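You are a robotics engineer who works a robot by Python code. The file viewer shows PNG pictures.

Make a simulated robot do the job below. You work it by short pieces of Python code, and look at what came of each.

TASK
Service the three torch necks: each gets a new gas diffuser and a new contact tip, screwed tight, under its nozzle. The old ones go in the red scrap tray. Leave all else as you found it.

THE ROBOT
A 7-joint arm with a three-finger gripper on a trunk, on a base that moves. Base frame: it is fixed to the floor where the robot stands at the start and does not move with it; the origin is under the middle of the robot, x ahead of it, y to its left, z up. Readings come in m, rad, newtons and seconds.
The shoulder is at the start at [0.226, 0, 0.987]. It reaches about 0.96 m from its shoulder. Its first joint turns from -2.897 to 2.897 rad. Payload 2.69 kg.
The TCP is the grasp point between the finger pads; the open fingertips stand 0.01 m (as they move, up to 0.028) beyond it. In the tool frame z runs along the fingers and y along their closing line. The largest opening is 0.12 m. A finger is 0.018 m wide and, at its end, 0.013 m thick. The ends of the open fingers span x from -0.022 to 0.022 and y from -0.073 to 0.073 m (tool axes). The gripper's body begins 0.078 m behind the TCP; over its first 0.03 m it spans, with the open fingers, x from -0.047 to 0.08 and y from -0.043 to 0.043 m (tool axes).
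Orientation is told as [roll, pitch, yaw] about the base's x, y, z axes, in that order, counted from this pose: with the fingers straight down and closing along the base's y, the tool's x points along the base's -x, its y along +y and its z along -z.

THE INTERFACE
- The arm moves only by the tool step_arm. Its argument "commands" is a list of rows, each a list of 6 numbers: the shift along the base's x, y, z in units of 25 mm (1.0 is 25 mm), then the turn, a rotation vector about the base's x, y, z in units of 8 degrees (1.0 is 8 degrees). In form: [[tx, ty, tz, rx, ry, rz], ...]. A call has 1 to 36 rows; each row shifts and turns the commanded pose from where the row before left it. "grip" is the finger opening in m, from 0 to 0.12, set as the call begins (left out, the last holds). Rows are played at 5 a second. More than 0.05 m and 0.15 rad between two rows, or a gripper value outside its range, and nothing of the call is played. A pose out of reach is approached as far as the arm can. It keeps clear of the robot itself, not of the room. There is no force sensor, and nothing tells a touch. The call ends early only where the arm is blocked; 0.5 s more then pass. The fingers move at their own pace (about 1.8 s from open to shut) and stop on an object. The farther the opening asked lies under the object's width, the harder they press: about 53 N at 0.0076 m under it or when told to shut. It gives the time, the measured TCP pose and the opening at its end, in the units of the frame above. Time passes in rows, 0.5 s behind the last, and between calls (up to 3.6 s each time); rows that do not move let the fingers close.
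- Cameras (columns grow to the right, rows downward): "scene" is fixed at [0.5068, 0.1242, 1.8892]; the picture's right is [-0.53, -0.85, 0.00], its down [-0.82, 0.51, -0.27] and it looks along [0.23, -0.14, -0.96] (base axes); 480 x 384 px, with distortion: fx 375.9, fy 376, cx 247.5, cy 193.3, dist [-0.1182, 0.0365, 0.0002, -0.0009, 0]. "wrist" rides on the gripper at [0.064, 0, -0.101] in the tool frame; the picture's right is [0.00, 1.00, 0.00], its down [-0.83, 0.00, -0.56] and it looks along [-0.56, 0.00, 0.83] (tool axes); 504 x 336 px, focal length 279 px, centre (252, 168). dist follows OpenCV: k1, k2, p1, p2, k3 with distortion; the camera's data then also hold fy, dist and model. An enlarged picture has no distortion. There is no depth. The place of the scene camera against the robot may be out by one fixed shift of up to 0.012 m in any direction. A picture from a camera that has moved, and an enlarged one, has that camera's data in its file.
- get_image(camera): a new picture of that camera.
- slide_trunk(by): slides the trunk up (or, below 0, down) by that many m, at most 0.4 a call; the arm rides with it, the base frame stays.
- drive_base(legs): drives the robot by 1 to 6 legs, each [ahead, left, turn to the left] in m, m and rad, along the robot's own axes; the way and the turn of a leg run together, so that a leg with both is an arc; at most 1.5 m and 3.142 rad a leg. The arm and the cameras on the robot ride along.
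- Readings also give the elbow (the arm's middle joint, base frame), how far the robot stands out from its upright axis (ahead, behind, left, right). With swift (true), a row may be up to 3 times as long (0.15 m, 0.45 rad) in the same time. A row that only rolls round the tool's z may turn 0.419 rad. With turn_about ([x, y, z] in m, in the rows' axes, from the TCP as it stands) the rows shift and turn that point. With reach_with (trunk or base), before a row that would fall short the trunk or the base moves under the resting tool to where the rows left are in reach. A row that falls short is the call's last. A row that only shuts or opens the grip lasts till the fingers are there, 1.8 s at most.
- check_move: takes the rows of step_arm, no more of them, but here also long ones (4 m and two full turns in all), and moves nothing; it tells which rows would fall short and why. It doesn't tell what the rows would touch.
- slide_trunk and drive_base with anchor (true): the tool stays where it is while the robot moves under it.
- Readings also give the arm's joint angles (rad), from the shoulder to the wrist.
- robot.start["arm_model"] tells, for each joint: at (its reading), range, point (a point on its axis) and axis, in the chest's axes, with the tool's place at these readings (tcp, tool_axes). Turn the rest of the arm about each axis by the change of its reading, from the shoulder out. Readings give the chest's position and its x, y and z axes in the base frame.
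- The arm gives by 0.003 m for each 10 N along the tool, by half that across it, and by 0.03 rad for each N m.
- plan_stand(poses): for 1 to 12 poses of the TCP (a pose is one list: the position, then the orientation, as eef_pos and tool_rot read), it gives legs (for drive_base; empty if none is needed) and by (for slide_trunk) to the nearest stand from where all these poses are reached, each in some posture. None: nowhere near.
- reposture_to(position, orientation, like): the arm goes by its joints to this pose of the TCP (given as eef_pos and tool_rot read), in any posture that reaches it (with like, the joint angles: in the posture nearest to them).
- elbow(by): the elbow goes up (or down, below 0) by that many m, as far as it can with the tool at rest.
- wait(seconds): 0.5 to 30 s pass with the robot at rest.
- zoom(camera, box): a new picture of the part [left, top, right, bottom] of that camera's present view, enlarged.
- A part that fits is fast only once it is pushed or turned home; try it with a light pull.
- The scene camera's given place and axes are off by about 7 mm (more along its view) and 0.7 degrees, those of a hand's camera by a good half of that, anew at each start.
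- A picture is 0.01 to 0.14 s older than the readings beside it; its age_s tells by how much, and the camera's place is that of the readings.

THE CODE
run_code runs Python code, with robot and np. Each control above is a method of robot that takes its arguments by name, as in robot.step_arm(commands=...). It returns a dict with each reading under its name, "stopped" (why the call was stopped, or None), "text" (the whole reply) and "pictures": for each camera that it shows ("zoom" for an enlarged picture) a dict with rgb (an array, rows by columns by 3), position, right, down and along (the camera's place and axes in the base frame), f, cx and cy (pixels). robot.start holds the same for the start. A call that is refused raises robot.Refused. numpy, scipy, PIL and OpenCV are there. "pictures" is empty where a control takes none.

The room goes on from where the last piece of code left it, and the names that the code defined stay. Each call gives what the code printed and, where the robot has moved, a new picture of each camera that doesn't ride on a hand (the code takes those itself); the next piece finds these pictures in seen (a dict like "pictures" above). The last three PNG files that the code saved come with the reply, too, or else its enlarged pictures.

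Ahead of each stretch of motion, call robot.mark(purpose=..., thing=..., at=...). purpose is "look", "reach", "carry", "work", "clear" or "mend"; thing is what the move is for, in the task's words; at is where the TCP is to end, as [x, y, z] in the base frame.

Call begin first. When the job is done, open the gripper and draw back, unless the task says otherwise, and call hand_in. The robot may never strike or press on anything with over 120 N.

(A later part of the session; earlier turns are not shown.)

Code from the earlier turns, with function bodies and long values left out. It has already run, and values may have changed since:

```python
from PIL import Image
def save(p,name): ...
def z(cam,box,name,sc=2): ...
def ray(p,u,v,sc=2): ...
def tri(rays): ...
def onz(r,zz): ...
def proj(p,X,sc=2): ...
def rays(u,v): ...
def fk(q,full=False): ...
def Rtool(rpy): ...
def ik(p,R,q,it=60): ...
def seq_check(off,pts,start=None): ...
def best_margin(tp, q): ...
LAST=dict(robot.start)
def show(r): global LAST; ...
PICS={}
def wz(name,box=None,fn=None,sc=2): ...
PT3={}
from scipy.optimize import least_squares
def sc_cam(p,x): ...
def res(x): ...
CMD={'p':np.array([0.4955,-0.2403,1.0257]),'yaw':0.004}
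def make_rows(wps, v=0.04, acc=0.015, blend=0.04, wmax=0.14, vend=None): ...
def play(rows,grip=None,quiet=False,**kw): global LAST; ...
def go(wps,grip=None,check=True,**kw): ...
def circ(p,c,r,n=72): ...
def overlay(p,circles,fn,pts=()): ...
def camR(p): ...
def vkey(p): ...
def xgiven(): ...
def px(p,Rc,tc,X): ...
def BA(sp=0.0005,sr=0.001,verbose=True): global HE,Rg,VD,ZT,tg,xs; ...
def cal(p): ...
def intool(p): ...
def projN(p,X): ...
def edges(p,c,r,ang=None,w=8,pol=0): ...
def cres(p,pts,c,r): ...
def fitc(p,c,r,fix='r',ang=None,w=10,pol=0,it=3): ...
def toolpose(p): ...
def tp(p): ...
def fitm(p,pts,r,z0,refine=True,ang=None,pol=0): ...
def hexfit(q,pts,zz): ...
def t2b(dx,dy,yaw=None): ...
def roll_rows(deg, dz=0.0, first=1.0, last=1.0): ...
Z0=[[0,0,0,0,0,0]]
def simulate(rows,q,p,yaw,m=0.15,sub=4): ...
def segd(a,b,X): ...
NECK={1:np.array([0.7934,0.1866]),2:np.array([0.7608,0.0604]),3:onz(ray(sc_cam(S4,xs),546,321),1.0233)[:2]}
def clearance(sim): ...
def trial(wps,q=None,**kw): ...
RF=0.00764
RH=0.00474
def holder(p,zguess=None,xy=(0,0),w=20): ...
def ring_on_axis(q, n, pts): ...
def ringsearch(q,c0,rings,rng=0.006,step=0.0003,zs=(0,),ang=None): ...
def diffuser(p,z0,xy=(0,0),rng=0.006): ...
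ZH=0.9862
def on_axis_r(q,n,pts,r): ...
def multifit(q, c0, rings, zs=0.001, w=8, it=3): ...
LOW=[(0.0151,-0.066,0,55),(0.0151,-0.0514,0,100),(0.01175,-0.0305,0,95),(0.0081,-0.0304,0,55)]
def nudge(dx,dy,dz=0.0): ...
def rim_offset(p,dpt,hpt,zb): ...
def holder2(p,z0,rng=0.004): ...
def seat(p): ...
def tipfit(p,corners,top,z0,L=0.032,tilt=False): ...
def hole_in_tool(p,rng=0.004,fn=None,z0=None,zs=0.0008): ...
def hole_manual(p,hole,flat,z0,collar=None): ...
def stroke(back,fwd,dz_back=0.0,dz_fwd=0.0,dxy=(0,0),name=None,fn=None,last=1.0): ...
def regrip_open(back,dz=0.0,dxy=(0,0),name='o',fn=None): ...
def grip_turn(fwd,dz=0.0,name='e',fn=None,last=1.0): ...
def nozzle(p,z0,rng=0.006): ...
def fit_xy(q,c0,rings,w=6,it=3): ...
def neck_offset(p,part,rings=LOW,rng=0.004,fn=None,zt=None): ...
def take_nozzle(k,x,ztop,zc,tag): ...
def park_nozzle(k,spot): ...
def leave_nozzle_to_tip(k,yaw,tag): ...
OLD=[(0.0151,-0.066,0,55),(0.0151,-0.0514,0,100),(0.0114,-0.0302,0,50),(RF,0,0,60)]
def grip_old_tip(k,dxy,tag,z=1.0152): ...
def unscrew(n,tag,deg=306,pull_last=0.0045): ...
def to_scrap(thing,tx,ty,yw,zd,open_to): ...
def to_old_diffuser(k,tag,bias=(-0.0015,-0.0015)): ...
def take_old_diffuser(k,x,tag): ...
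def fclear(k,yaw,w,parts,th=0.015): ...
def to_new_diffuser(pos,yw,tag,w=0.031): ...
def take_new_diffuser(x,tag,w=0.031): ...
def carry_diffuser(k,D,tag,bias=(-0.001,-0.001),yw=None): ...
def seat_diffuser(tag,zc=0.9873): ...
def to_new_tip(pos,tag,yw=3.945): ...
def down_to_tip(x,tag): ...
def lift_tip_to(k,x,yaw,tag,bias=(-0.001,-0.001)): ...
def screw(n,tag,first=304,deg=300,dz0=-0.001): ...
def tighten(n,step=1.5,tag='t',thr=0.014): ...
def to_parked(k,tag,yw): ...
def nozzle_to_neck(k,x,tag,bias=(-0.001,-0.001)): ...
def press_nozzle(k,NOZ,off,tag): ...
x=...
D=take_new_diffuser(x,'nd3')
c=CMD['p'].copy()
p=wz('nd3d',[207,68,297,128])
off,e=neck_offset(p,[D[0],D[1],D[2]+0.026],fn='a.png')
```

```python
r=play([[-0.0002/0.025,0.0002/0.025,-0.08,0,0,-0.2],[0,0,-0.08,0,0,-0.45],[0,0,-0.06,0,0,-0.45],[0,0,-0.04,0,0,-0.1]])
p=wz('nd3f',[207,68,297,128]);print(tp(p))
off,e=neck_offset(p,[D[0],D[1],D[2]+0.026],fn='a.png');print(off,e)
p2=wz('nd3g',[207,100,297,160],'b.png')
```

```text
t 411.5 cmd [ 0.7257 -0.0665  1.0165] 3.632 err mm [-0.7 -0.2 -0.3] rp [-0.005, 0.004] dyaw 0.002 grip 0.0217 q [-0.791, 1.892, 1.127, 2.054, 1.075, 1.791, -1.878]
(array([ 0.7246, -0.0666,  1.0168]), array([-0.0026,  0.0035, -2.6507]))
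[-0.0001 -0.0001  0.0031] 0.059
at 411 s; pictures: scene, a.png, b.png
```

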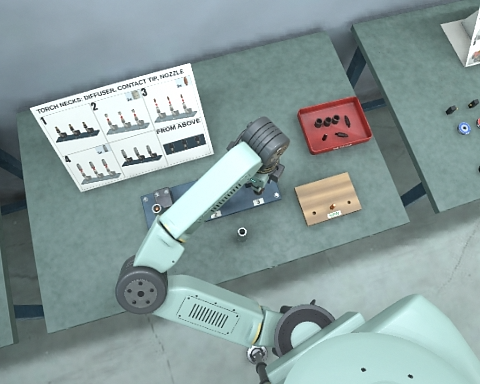

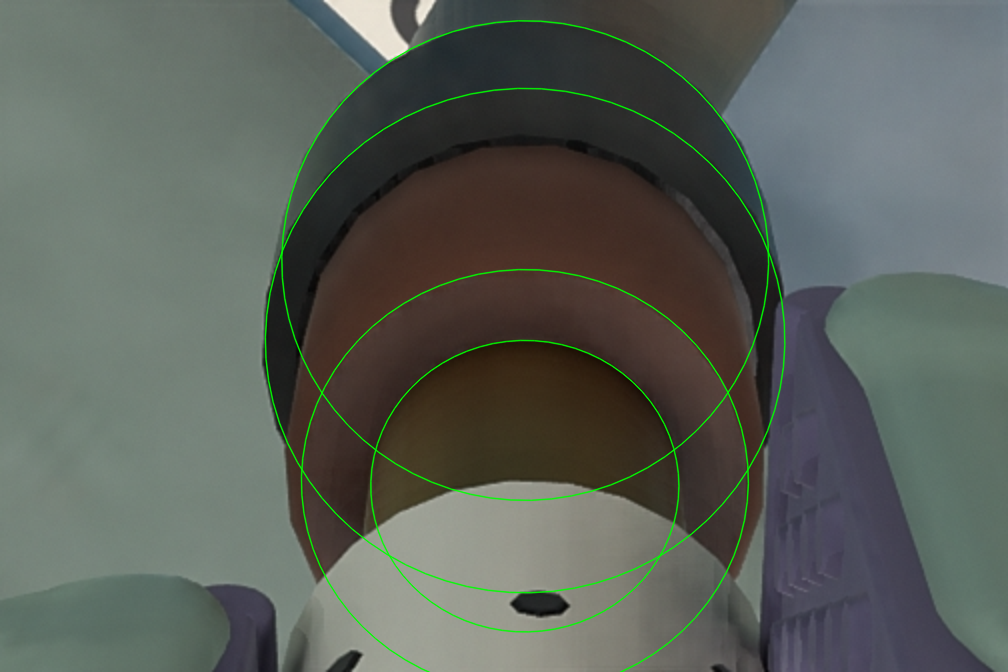

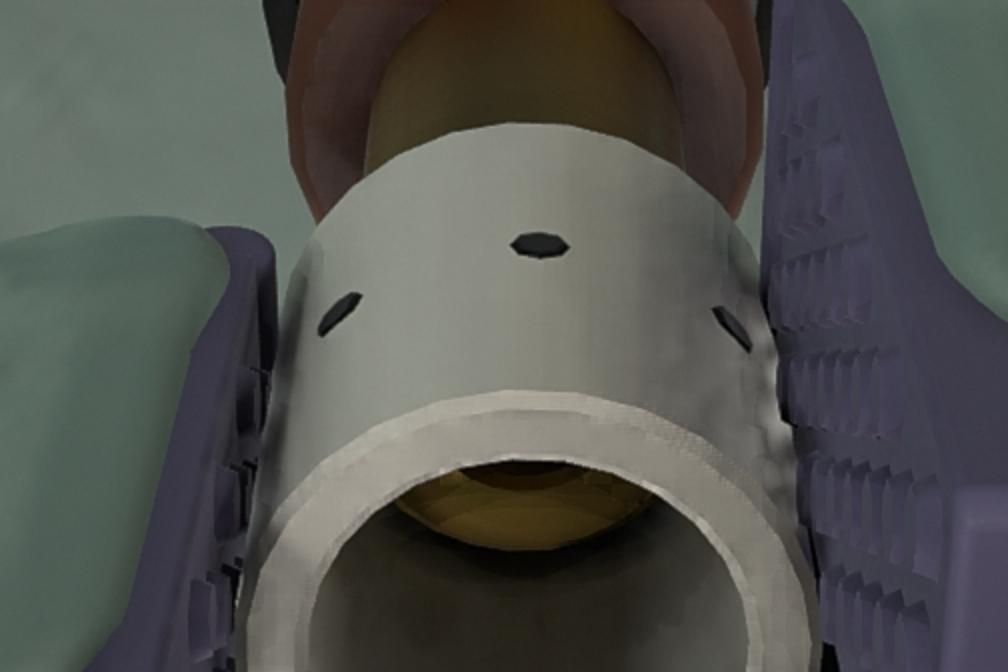

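```python
seat_diffuser('nd3s')
```

```text
t 412.8 cmd [ 0.7257 -0.066   0.9873] 3.632 err mm [ 0.2 -0.7  3.6] rp [0.0, 0.003] dyaw 0.001 grip 0.0217 q [-0.801, 1.861, 1.173, 2.096, 1.117, 1.752, -1.883]
t 413.4 cmd [ 0.7257 -0.066   0.9908] 3.632 err mm [-0.  -1.3 -0.1] rp [0.0, 0.001] dyaw -0.001 grip 0.0342 q [-0.801, 1.861, 1.173, 2.098, 1.115, 1.751, -1.885]
[0.0002 0.     0.0033] 0.032 [(2.0, [0.9, 0.2]), (2.5, [0.6, 0.1]), (3.0, [0.3, 0.1]), (3.5, [0.1, 0.1]), (4.0, [-0.1, 0.1]), (4.5, [-0.4, 0.1]), (5.0, [-0.7, -0.1]), (5.5, [-0.9, -0.1]), (6.0, [-0.9, -0.2])]
at 413 s; pictures: scene, b.png
```

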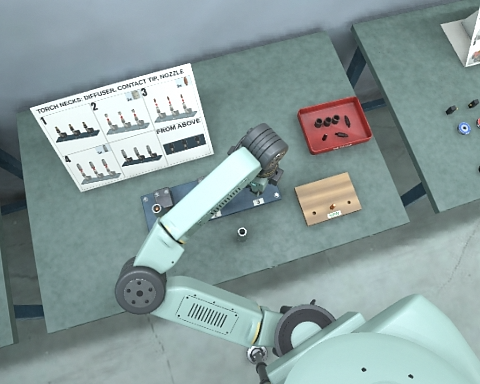

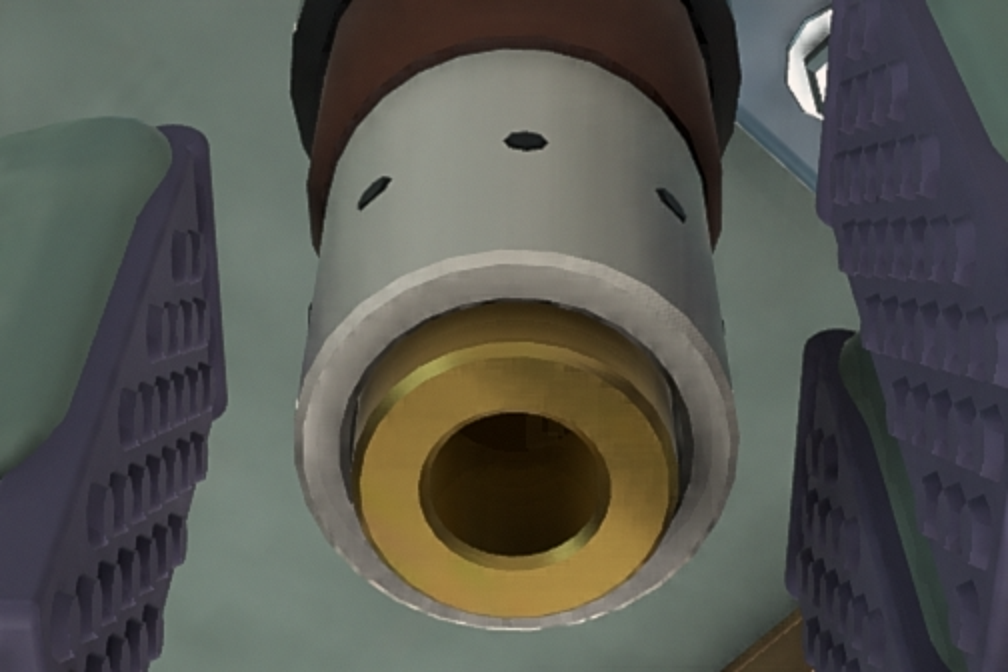

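```python
p=to_new_tip(PT3['tB'][:2]+[-0.001,-0.001],'nt3')
```

```text
12 [-0.26  1.93  1.42  2.24  1.2   1.47 -2.79] elbow [0.705 0.104 1.161] clear (np.float64(0.147), 3, 4, array([ 0.59 , -0.238,  0.901]))
t 416.5 cmd [ 0.5898 -0.2378  0.901 ] 3.945 err mm [-1.2  1.  -0.3] rp [-0.001, 0.0] dyaw -0.002 grip 0.0342 q [-0.255, 1.871, 1.395, 2.25, 1.229, 1.515, -2.813]
(array([ 0.5896, -0.2361,  0.9012]), array([ 0.0006, -0.001 , -2.3391]))
at 416 s; pictures: scene, a.png, b.png
```

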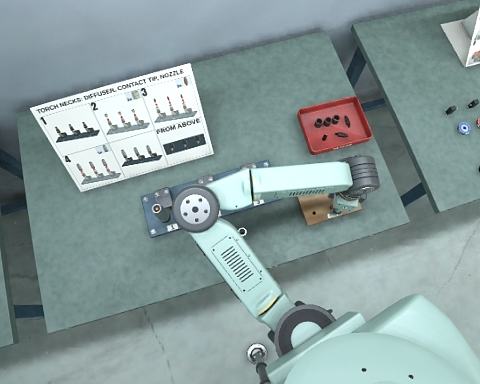

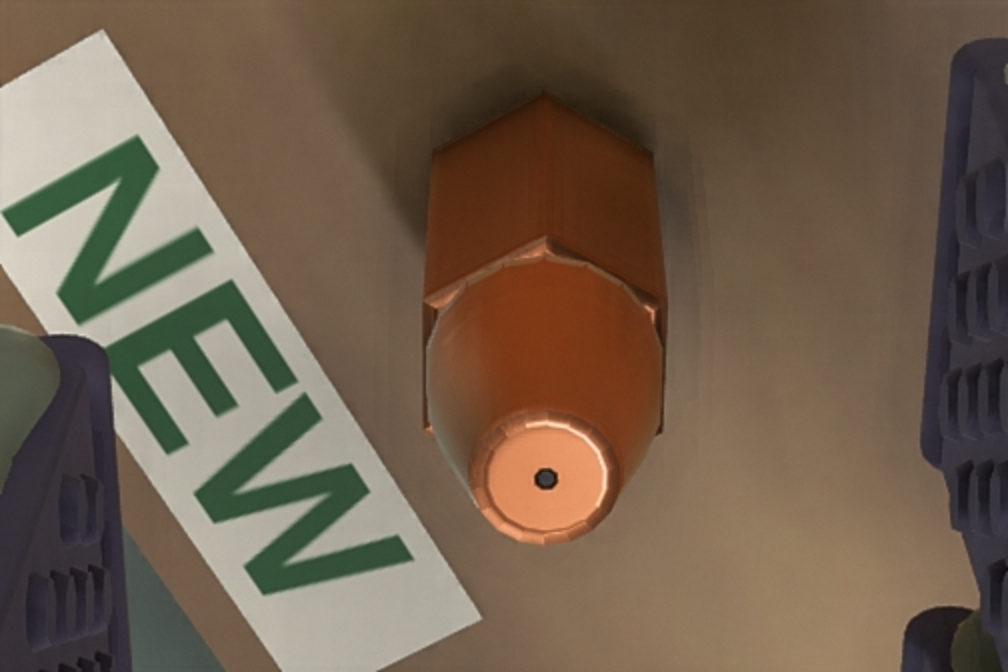

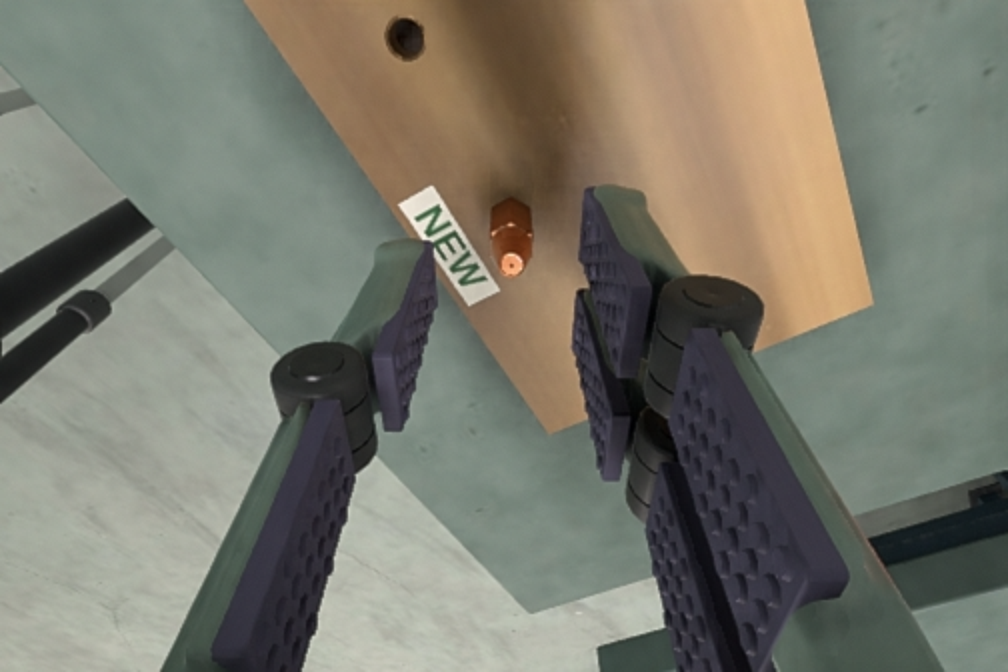

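```python
x,e=tipfit(p,[(433,151),(545,90),(654,153)],(546,479),toolpose(p)[0][2]-0.8343);print(x,e)
if np.abs(e).max()<3 and np.hypot(*x[:2])<0.004:
    p=down_to_tip(x,'nt3b')
```

```text
[-0.001   0.0014  0.0665  0.0093] [-0.7  0.1 -0.3  0.   0.4  0.6  0.5 -0.6 -0.5]
t 417.8 cmd [ 0.59   -0.2387  0.8647] 3.945 err mm [-0.8  0.3 -0.6] rp [-0.001, 0.0] dyaw 0.0 grip 0.0244 q [-0.236, 1.84, 1.487, 2.269, 1.311, 1.461, -2.829]
(array([ 0.5895, -0.2378,  0.8642]), array([ 0.0007, -0.0002, -2.3368]))
at 418 s; pictures: scene, a.png
```

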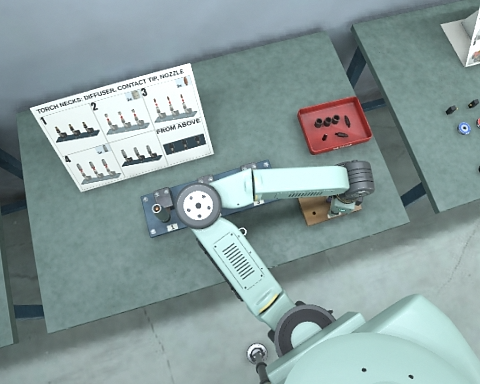

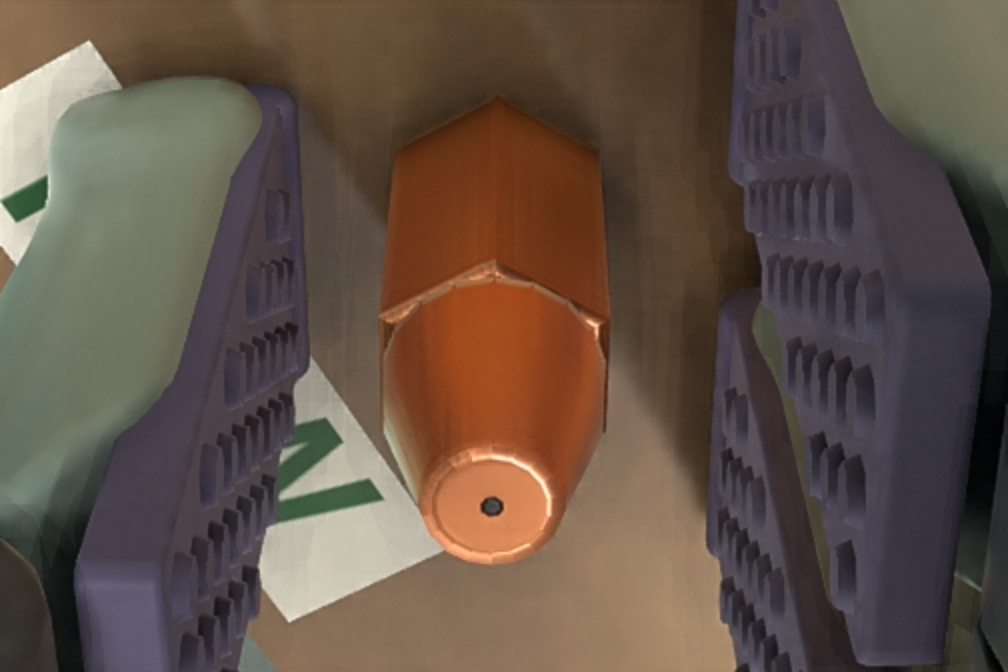

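```python
x,e=tipfit(p,[(396,153),(498,95),(600,153)],(491,506),0.0301);print(x,e)
if np.abs(e).max()<3 and np.hypot(*x[:2])<0.003:
    p=lift_tip_to(3,x,4.47,'nt3c',bias=np.array([0.7260,-0.0669])-NECK[3])
```

```text
[-0.0001 -0.001   0.0306  0.0046] [-0.6 -1.5 -0.3  1.4 -0.6 -0.4  1.2  0.4  0.5]
t 419.4 cmd [ 0.5895 -0.2379  0.8647] 3.945 err mm [-1.4  0.4 -0.6] rp [-0.001, 0.0] dyaw 0.0 grip 0.0117 q [-0.239, 1.841, 1.487, 2.274, 1.311, 1.461, -2.831]
[-2.83, -2.82, -2.82, -2.8, -2.78, -2.76, -2.74, -2.72, -2.71, -2.71, -2.7, -2.68, -2.69, -2.7, -2.7] (np.float64(0.114), 3, 4, array([ 0.59 , -0.238,  0.868]))
t 422.9 cmd [ 0.726  -0.0669  1.032 ] 4.47 err mm [-1.3  1.7 -2.9] rp [-0.001, -0.004] dyaw 0.001 grip 0.0117 q [-0.808, 1.932, 1.122, 2.03, 1.035, 1.778, -2.688]
(array([ 0.7254, -0.0645,  1.0295]), array([ 0.0001, -0.0013, -1.8125]))
at 423 s; pictures: scene, a.png, b.png
```

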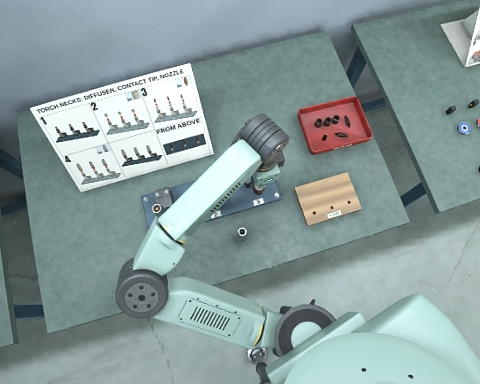

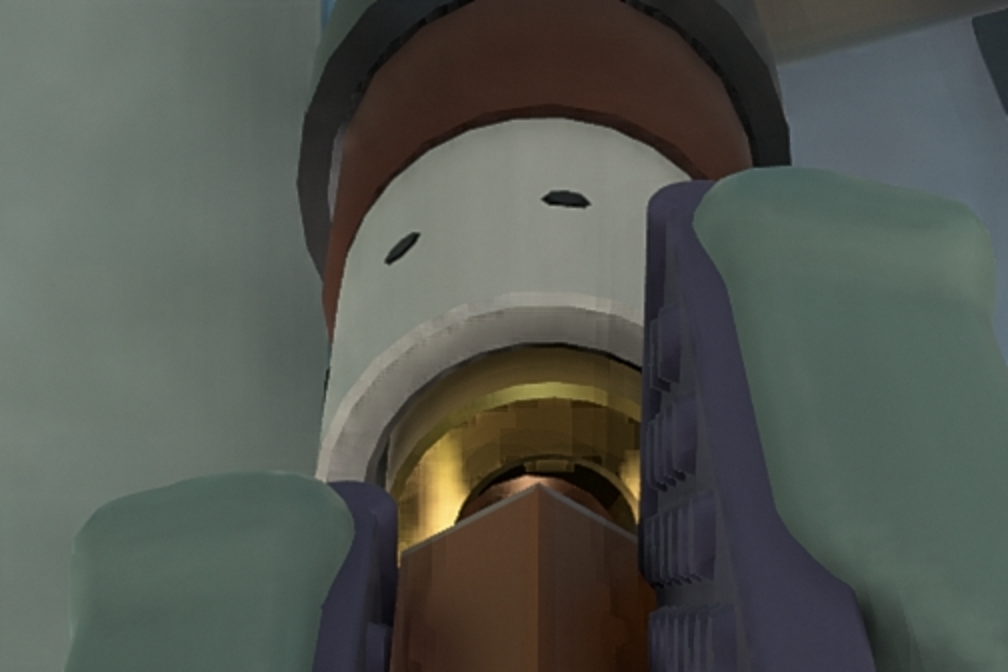

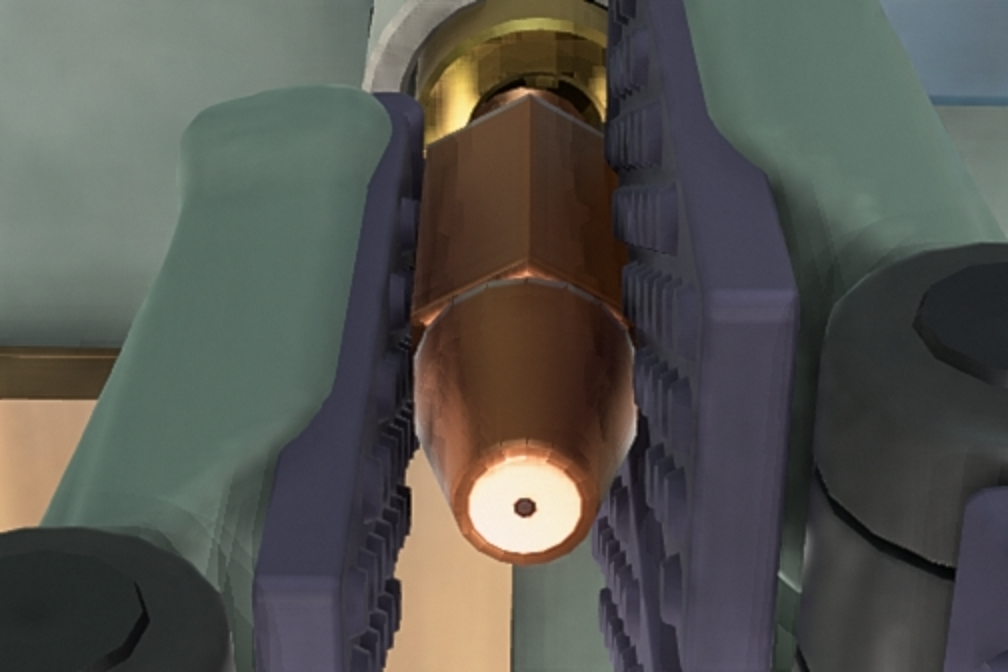

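```python
pd=PICS['nt3cd'] if 'nt3cd' in PICS else None
x,e=tipfit(pd,[(428,143),(530,89),None],(525,507),0.0306);print('tip',x,e);TIP=x
print(RH,RF)
p=wz('nt3h',[228,104,282,140],'a.png')
im=np.array(Image.open('a.png').convert('RGB')).astype(float)
Image.fromarray(np.clip((im/255)**0.6*255,0,255).astype(np.uint8)).save('a.png')
print(toolpose(p)[0],LAST['eef_pos'])
off,e=neck_offset(PICS['nt3cn'],[x[0],x[1],x[2]+0.01],rings=OLD[1:],fn='b.png');print(off,e);print(OLD,LOW)
```

```text
tip [0.0009 0.0006 0.0293 0.0456] [-2.4 -0.7  0.6  1.7  1.4 -0.9 -1.3]
0.00474 0.00764
[ 0.7254 -0.0645  1.0295] [0.7247, -0.0652, 1.0291]
[ 0.0001 -0.003  -0.0038] 0.084
[(0.0151, -0.066, 0, 55), (0.0151, -0.0514, 0, 100), (0.0114, -0.0302, 0, 50), (0.00764, 0, 0, 60)] [(0.0151, -0.066, 0, 55), (0.0151, -0.0514, 0, 100), (0.01175, -0.0305, 0, 95), (0.0081, -0.0304, 0, 55)]
at 423 s; pictures: a.png, b.png
```

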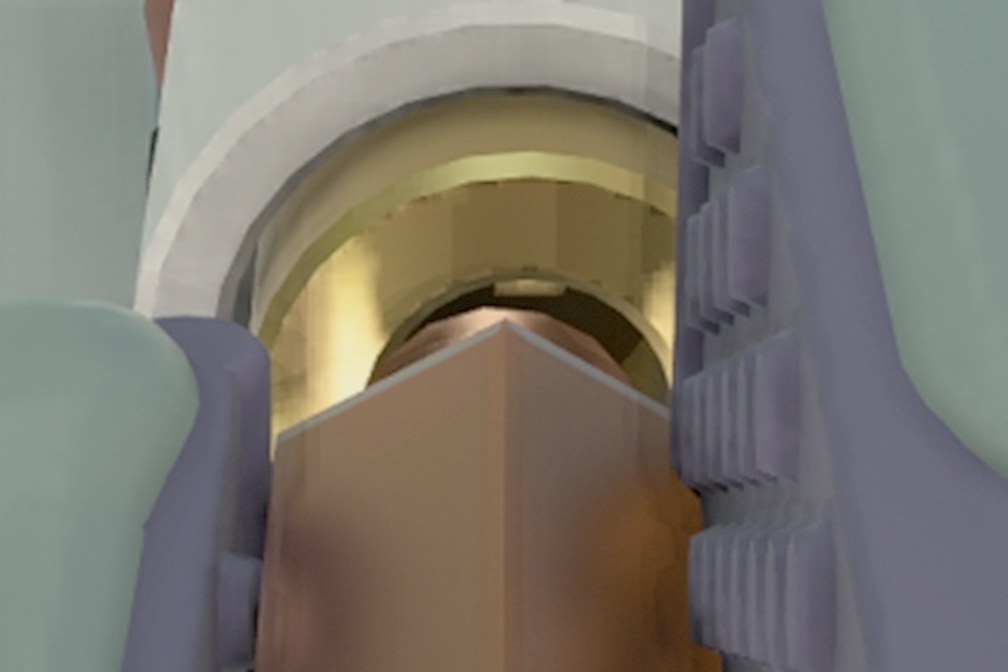

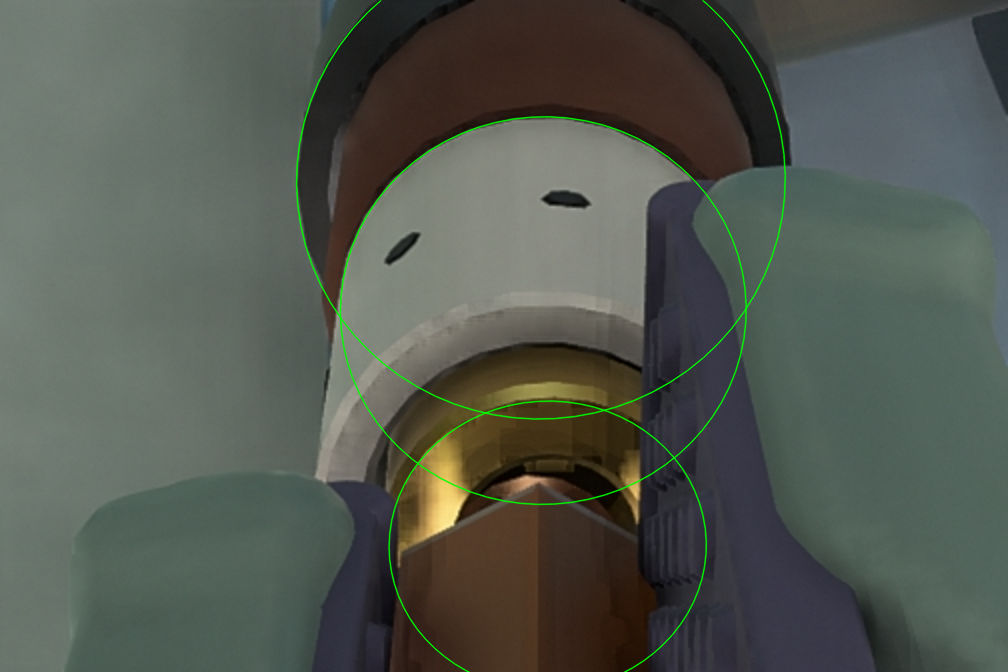

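```python
tz=(toolpose(p)[0][2]+LAST['eef_pos'][2])/2
h,e=hole_manual(p,[(366,388),(385,345),(420,308),(470,280),(525,268),(580,278),(630,312),(660,358)],[(274,345),(305,285),(350,238),(410,201),(470,183),(530,178),(590,186),(650,205)],tz-ZH);print(h,e)
qt=intool(p);st=np.array([(372,382),(400,348),(440,320),(495,306),(550,316),(600,346),(628,385)],float)
for zz in (0.036,0.038,0.039,0.040,0.041):
    s=least_squares(lambda v:cres(qt,st,np.r_[v[:2],zz],v[2])*1e4,[0,0,0.004],x_scale=1e-3);print(zz,s.x,np.round(s.fun,1))
for z0 in (0.0295,0.0300,0.0306):
    def f(v):
        a=v[2]+np.array([-1,0,1])*np.pi/3
        X=np.stack([v[0]+0.0069*np.cos(a),v[1]+0.0069*np.sin(a),np.full(3,z0)],1)
        P=projN(qt,X);return np.r_[P[0]-(278,434),P[1]-(506,318)]
    s=least_squares(f,[0,0,0],x_scale=[1e-3,1e-3,0.1]);print(z0,s.x,np.round(s.fun,1))
for k,v in PICS.items():
    if k.startswith('nt') or k.startswith('t2') or k.startswith('t1'):print(k,end=' ')
```

```text
[-0.0021  0.0016  0.0436] [-0.7 -0.5 -0.3  0.4  1.5  1.2 -0.6 -2.6 -0.6 -0.3 -0.2  0.  -0.2 -0.2 -0.3  0.5  0.8]
0.036 [0.0012 0.0008 0.0038] [ 0.3 -0.4 -0.1  0.4 -0.1 -0.  -0. ]
0.038 [0.0003 0.0009 0.0039] [ 0.3 -0.4 -0.1  0.4 -0.1 -0.  -0. ]
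0.039 [-0.0002  0.0009  0.0039] [ 0.3 -0.4 -0.1  0.4 -0.1 -0.  -0. ]
0.04 [-0.0007  0.0009  0.0039] [ 0.3 -0.4 -0.1  0.4 -0.1 -0.  -0. ]
0.041 [-0.0012  0.0009  0.004 ] [ 0.3 -0.4 -0.1  0.4 -0.1 -0.  -0. ]
0.0295 [0.0007 0.0009 0.0141] [-2.1  1.3  2.1 -1.2]
0.03 [0.0005 0.0009 0.0144] [-1.6  1.   1.6 -1. ]
0.0306 [0.0002 0.0009 0.0148] [-1.1  0.7  1.1 -0.6]
nt3 nt3w nt3b nt3cn nt3cd nt3h
at 423 s; pictures: none, as the robot has not moved
```

```python
robot.mark(purpose='carry',thing='new contact tip',at=[0.7262,-0.0684,1.02])
r=play([[0.0003/0.025,-0.0015/0.025,-0.0005/0.025,0,0,0]])
p=wz('nt3i',[228,104,282,140],'a.png');print(tp(p))
im=np.array(Image.open('a.png').convert('RGB')).astype(float)
Image.fromarray(np.clip((im/255)**0.6*255,0,255).astype(np.uint8)).save('a.png')
p1=wz('nt3j',[207,78,297,138])
off,e=neck_offset(p1,[0.0003,0.0009,0.0406],rings=OLD[1:],fn='b.png');print(off,e)
```

```text
t 423.3 cmd [ 0.7263 -0.0684  1.0315] 4.47 err mm [-1.6  0.1 -3.7] rp [-0.001, -0.004] dyaw 0.001 grip 0.0117 q [-0.803, 1.934, 1.124, 2.028, 1.035, 1.777, -2.691]
(array([ 0.7275, -0.0677,  1.0282]), array([-0.001 , -0.0009, -1.8118]))
[ 0.0001  0.0005 -0.0012] 0.075
at 423 s; pictures: scene, a.png, b.png
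```

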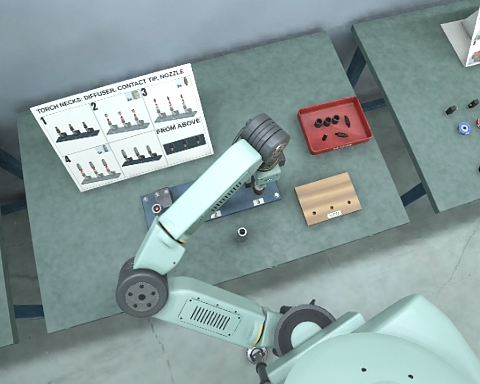

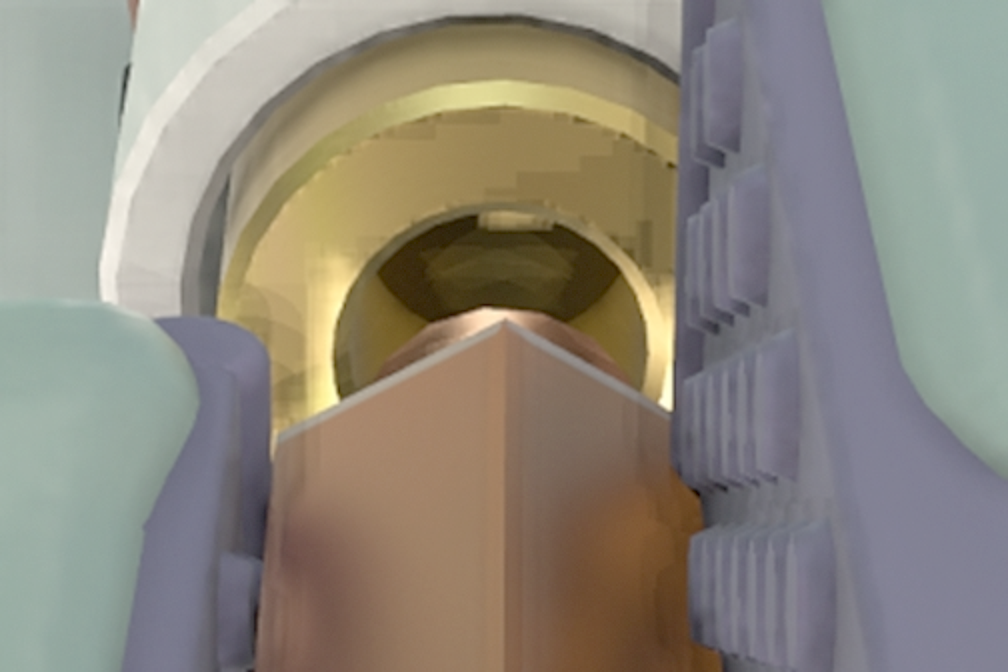

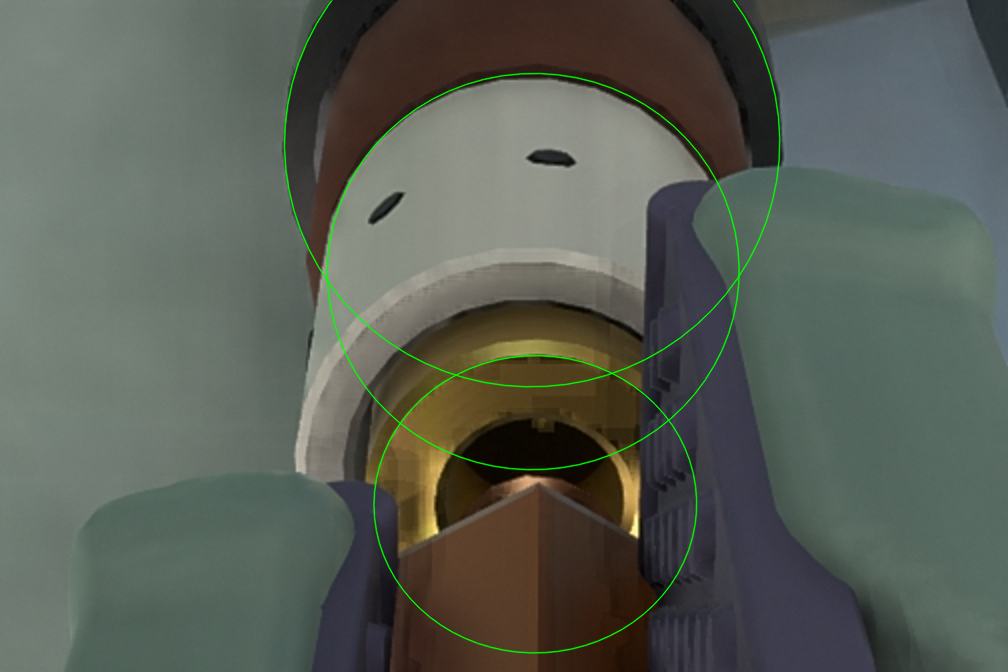

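```python
tz=(toolpose(p)[0][2]+LAST['eef_pos'][2])/2
h,e=hole_manual(p,[(334,345),(350,288),(385,243),(440,211),(495,202),(560,211),(620,250),(655,305),(660,350)],[(238,300),(275,215),(340,152),(420,116),(495,106),(570,114),(640,142)],tz-ZH);print(h,e)
d=t2b(h[0]-0.0003,h[1]-0.0009);print(d)
if np.hypot(*d)<0.001:
    d=d*0.5/0.025
    r=play([[d[0],d[1],-0.08,0,0,-0.2],[0,0,-0.1,0,0,-0.5],[0,0,-0.1,0,0,-0.5],[0,0,-0.06,0,0,-0.2]])
    p=wz('nt3k',[207,94,297,154],'a.png');print(tp(p))
```

```text
[0.0006 0.0008 0.0423] [-0.5 -0.2  0.2  0.4  0.2  0.6  0.2 -0.  -1.2 -0.5  0.   0.1 -0.2 -0.5 -0.3 -0.2  0.7]
[0.     0.0003]
t 424.4 cmd [ 0.7263 -0.0682  1.023 ] 4.275 err mm [0.2 0.9 0.2] rp [-0.004, 0.001] dyaw 0.002 grip 0.0117 q [-0.782, 1.887, 1.115, 2.039, 1.066, 1.808, -2.524]
(array([ 0.7257, -0.0672,  1.0238]), array([-0.0024,  0.0006, -2.0048]))
at 424 s; pictures: scene, a.png
```

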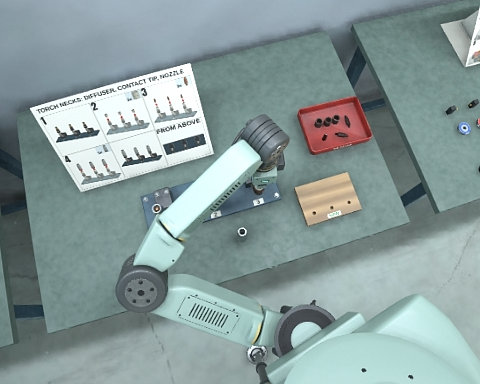

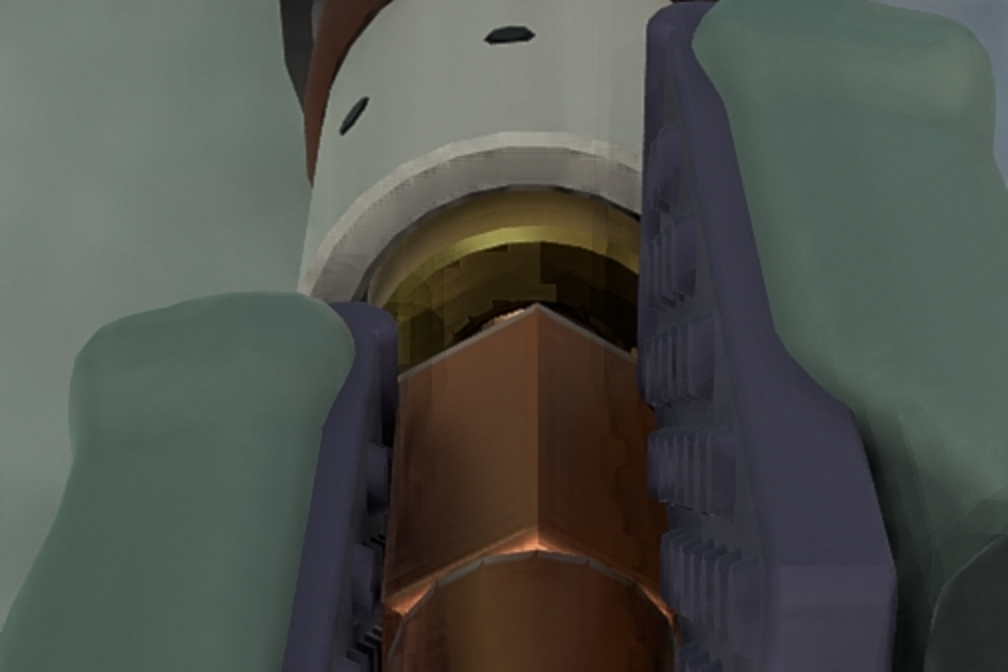

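```python
robot.mark(purpose='work',thing='new contact tip',at=[float(CMD['p'][0]),float(CMD['p'][1]),1.016])
rows=roll_rows(-300,dz=-0.003)
rows[0][1]=0.0004/0.025
print(robot.check_move(commands=rows)['text'])
r=play(rows)
p=wz('nt3l',[207,94,297,154],'a.png');print(tp(p))
```

```text
every row is in reach
t 427.7 cmd [ 0.7263 -0.0678  1.02  ] -0.961 err mm [0.4 2.2 1. ] rp [0.003, -0.003] dyaw 0.005 grip 0.0106 q [-0.778, 1.869, 1.107, 2.044, 1.084, 1.819, 2.702]
(array([ 0.727 , -0.0663,  1.0207]), array([ 0.0044, -0.0023, -0.9537]))
at 428 s; pictures: scene, a.png
```

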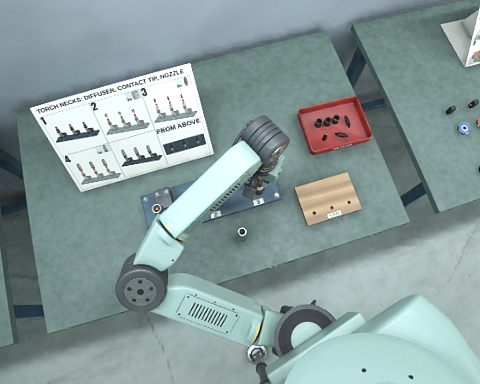

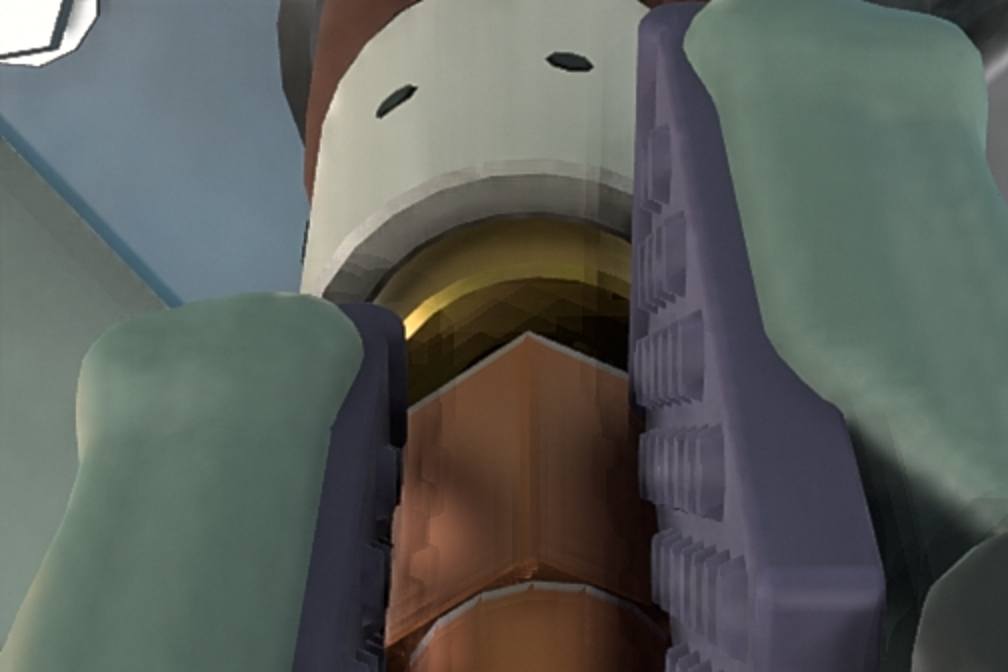

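```python
screw(3,'sc3',first=300,deg=300)
```

```text
t 436.2 cmd [ 0.7263 -0.0678  1.018 ] -0.961 err mm [-0.7  1.4 -0.3] rp [0.0, 0.003] dyaw 0.004 grip 0.0091 q [-0.778, 1.859, 1.114, 2.053, 1.091, 1.817, 2.7]
t 444.6 cmd [ 0.7263 -0.0678  1.017 ] -0.961 err mm [1.5 0.9 0.1] rp [0.0, -0.002] dyaw 0.006 grip 0.0116 q [-0.773, 1.862, 1.114, 2.044, 1.091, 1.819, 2.698]
t 453.1 cmd [ 0.7263 -0.0678  1.016 ] -0.961 err mm [ 1.2 -0.1  2.1] rp [0.002, -0.009] dyaw 0.007 grip 0.0114 q [-0.777, 1.854, 1.108, 2.051, 1.098, 1.817, 2.698]
at 453 s; pictures: scene, a.png, b.png
```

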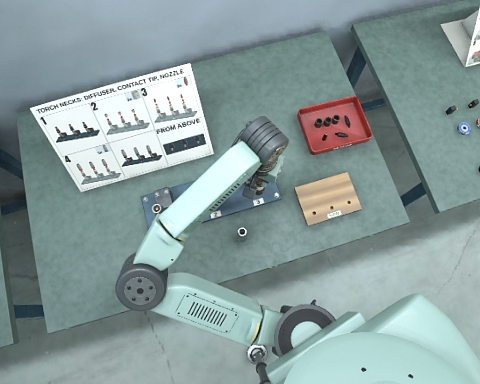

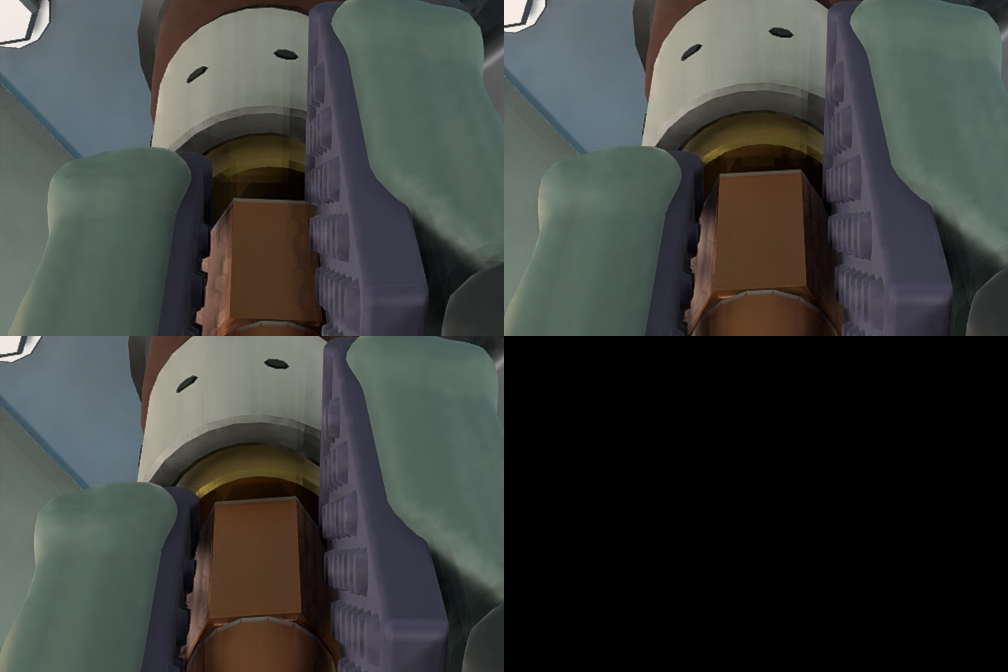

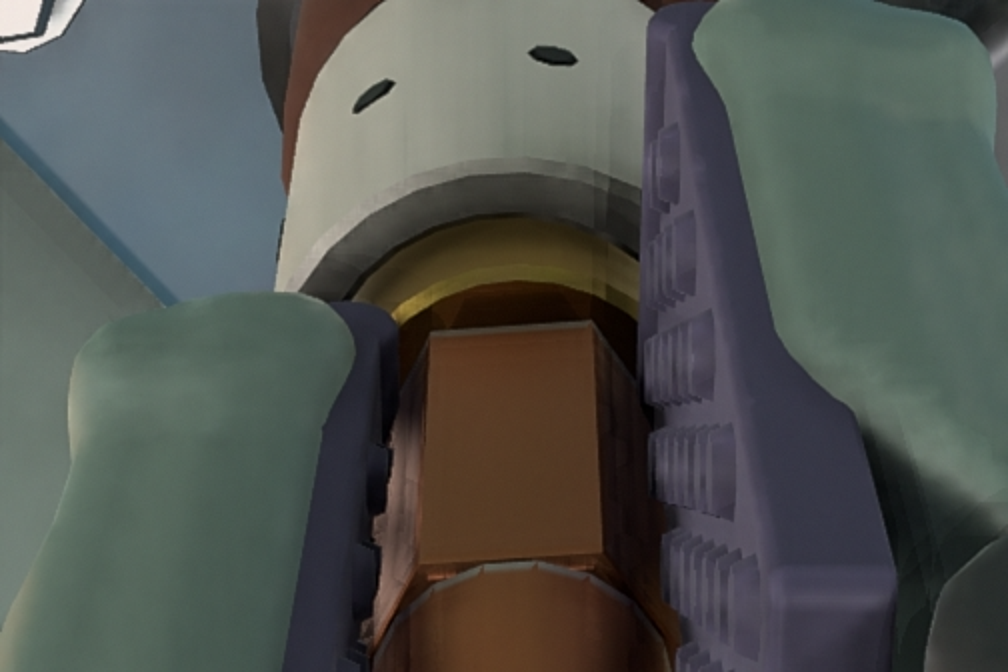

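```python
r=regrip_open(300,name='sc3o',fn='a.png')
p=PICS['sc3o']
off,e=neck_offset(p,[0,0,0.03],rings=OLD[1:],fn='b.png');print(off,e)
yw=CMD['yaw'];print('tool frame',off[:2]@np.array([-np.cos(yw),-np.sin(yw)]),off[:2]@np.array([-np.sin(yw),np.cos(yw)]))
for k in ['ot3c','ot3e','un3_0','un3_1','un3_2','un3_3','sc3_0','sc3_1','sc3_2']:
    pp=PICS[k];o,e=neck_offset(pp,[0,0,0.03],rings=OLD[2:]);t,R=toolpose(pp);print(k,np.round(R.T@o*1000,1),e)
```

```text
t 456.7 cmd [ 0.7263 -0.0678  1.016 ] 4.275 err mm [-1.4 -1.2  0.2] rp [0.001, -0.001] dyaw 0.011 grip 0.0241 q [-0.827, 1.969, 1.171, 2.056, 1.031, 1.707, -2.485]
  open [ 0.7259 -0.0683  1.0157]
[0.0003 0.0006 0.0003] 0.042
tool frame 0.0007128878645756458 -7.61925137543495e-06
ot3c [-2.2  1.   2. ] 0.037
ot3e [-2.   1.1  2.6] 0.049
un3_0 [-1.9  1.   2.4] 0.038
un3_1 [-1.9  1.1  2. ] 0.048
un3_2 [-1.8  1.2  2.1] 0.043
un3_3 [ 0.9 -1.   7.5] 0.048
sc3_0 [-2.2  0.6  1.4] 0.066
sc3_1 [0.1 0.2 0.8] 0.026
sc3_2 [0.  0.2 1.8] 0.023
at 457 s; pictures: scene, a.png, b.png
```

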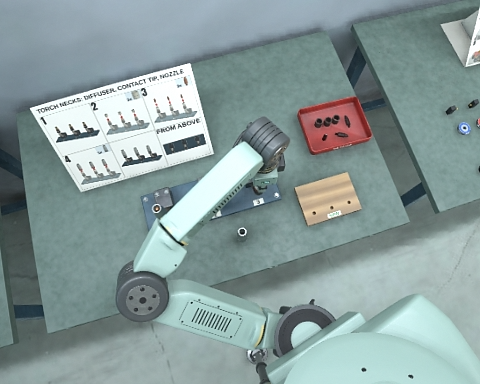

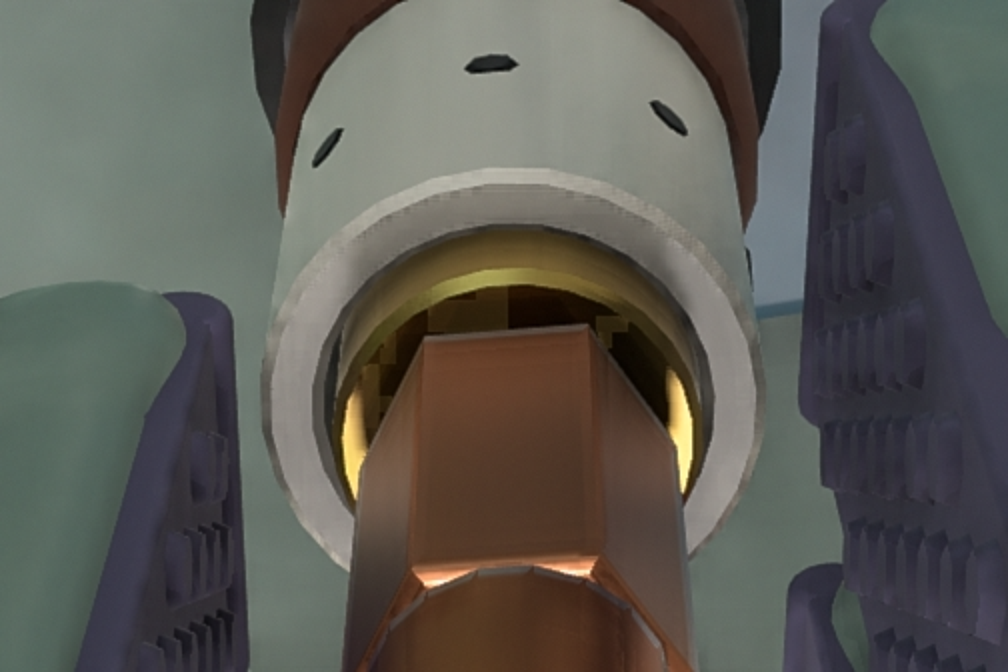

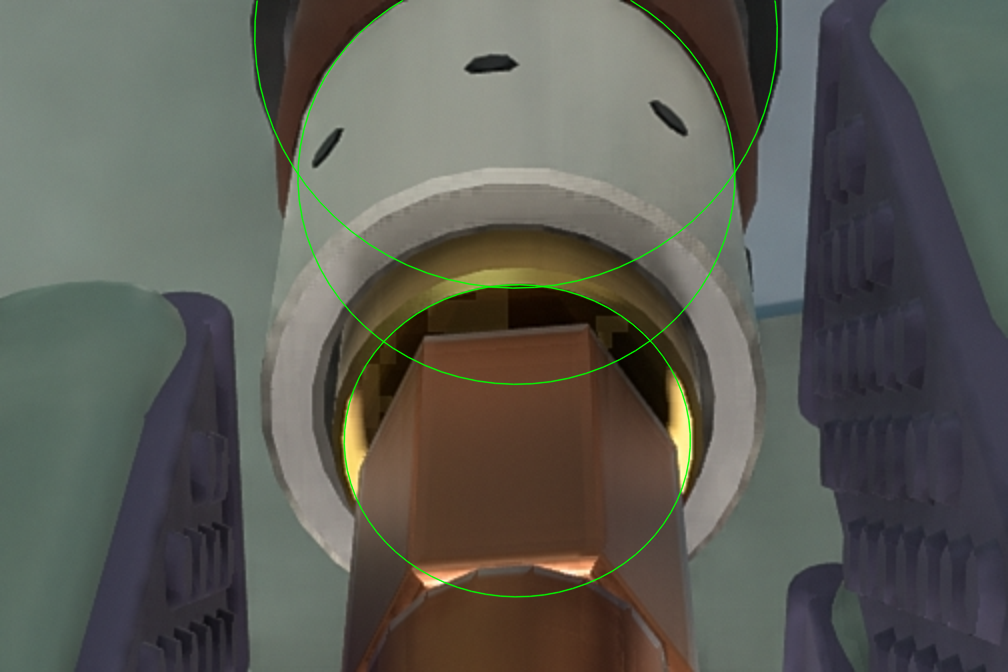

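```python
d=t2b(0.0015,0)/0.025
r=play([[d[0],d[1],0,0,0,0]]+Z0*2,grip=0.0)
p=wz('sc3p',[207,94,297,154],'b.png')
rows=roll_rows(-220,dz=-0.0004)
rows[4][0]=-d[0]*0.5;rows[4][1]=-d[1]*0.5
t=robot.check_move(commands=rows)['text'];print(t)
if 'every row' not in t: rows=roll_rows(-220,dz=-0.0004)
r=play(rows)
p=wz('sc3q',[207,94,297,154],'a.png')
```

```text
t 457.4 cmd [ 0.7269 -0.0665  1.016 ] 4.275 err mm [-1.8 -1.5  2.2] rp [0.0, 0.0] dyaw 0.002 grip 0.0115 q [-0.831, 1.969, 1.168, 2.053, 1.03, 1.712, -2.471]
every row is in reach
t 460.0 cmd [ 0.7241 -0.0726  1.0156] 0.435 err mm [3.8 7.5 2. ] rp [0.005, -0.024] dyaw 0.011 grip 0.0115 q [-0.777, 1.88, 1.117, 2.051, 1.096, 1.815, 1.297]
at 460 s; pictures: scene, b.png, a.png
```

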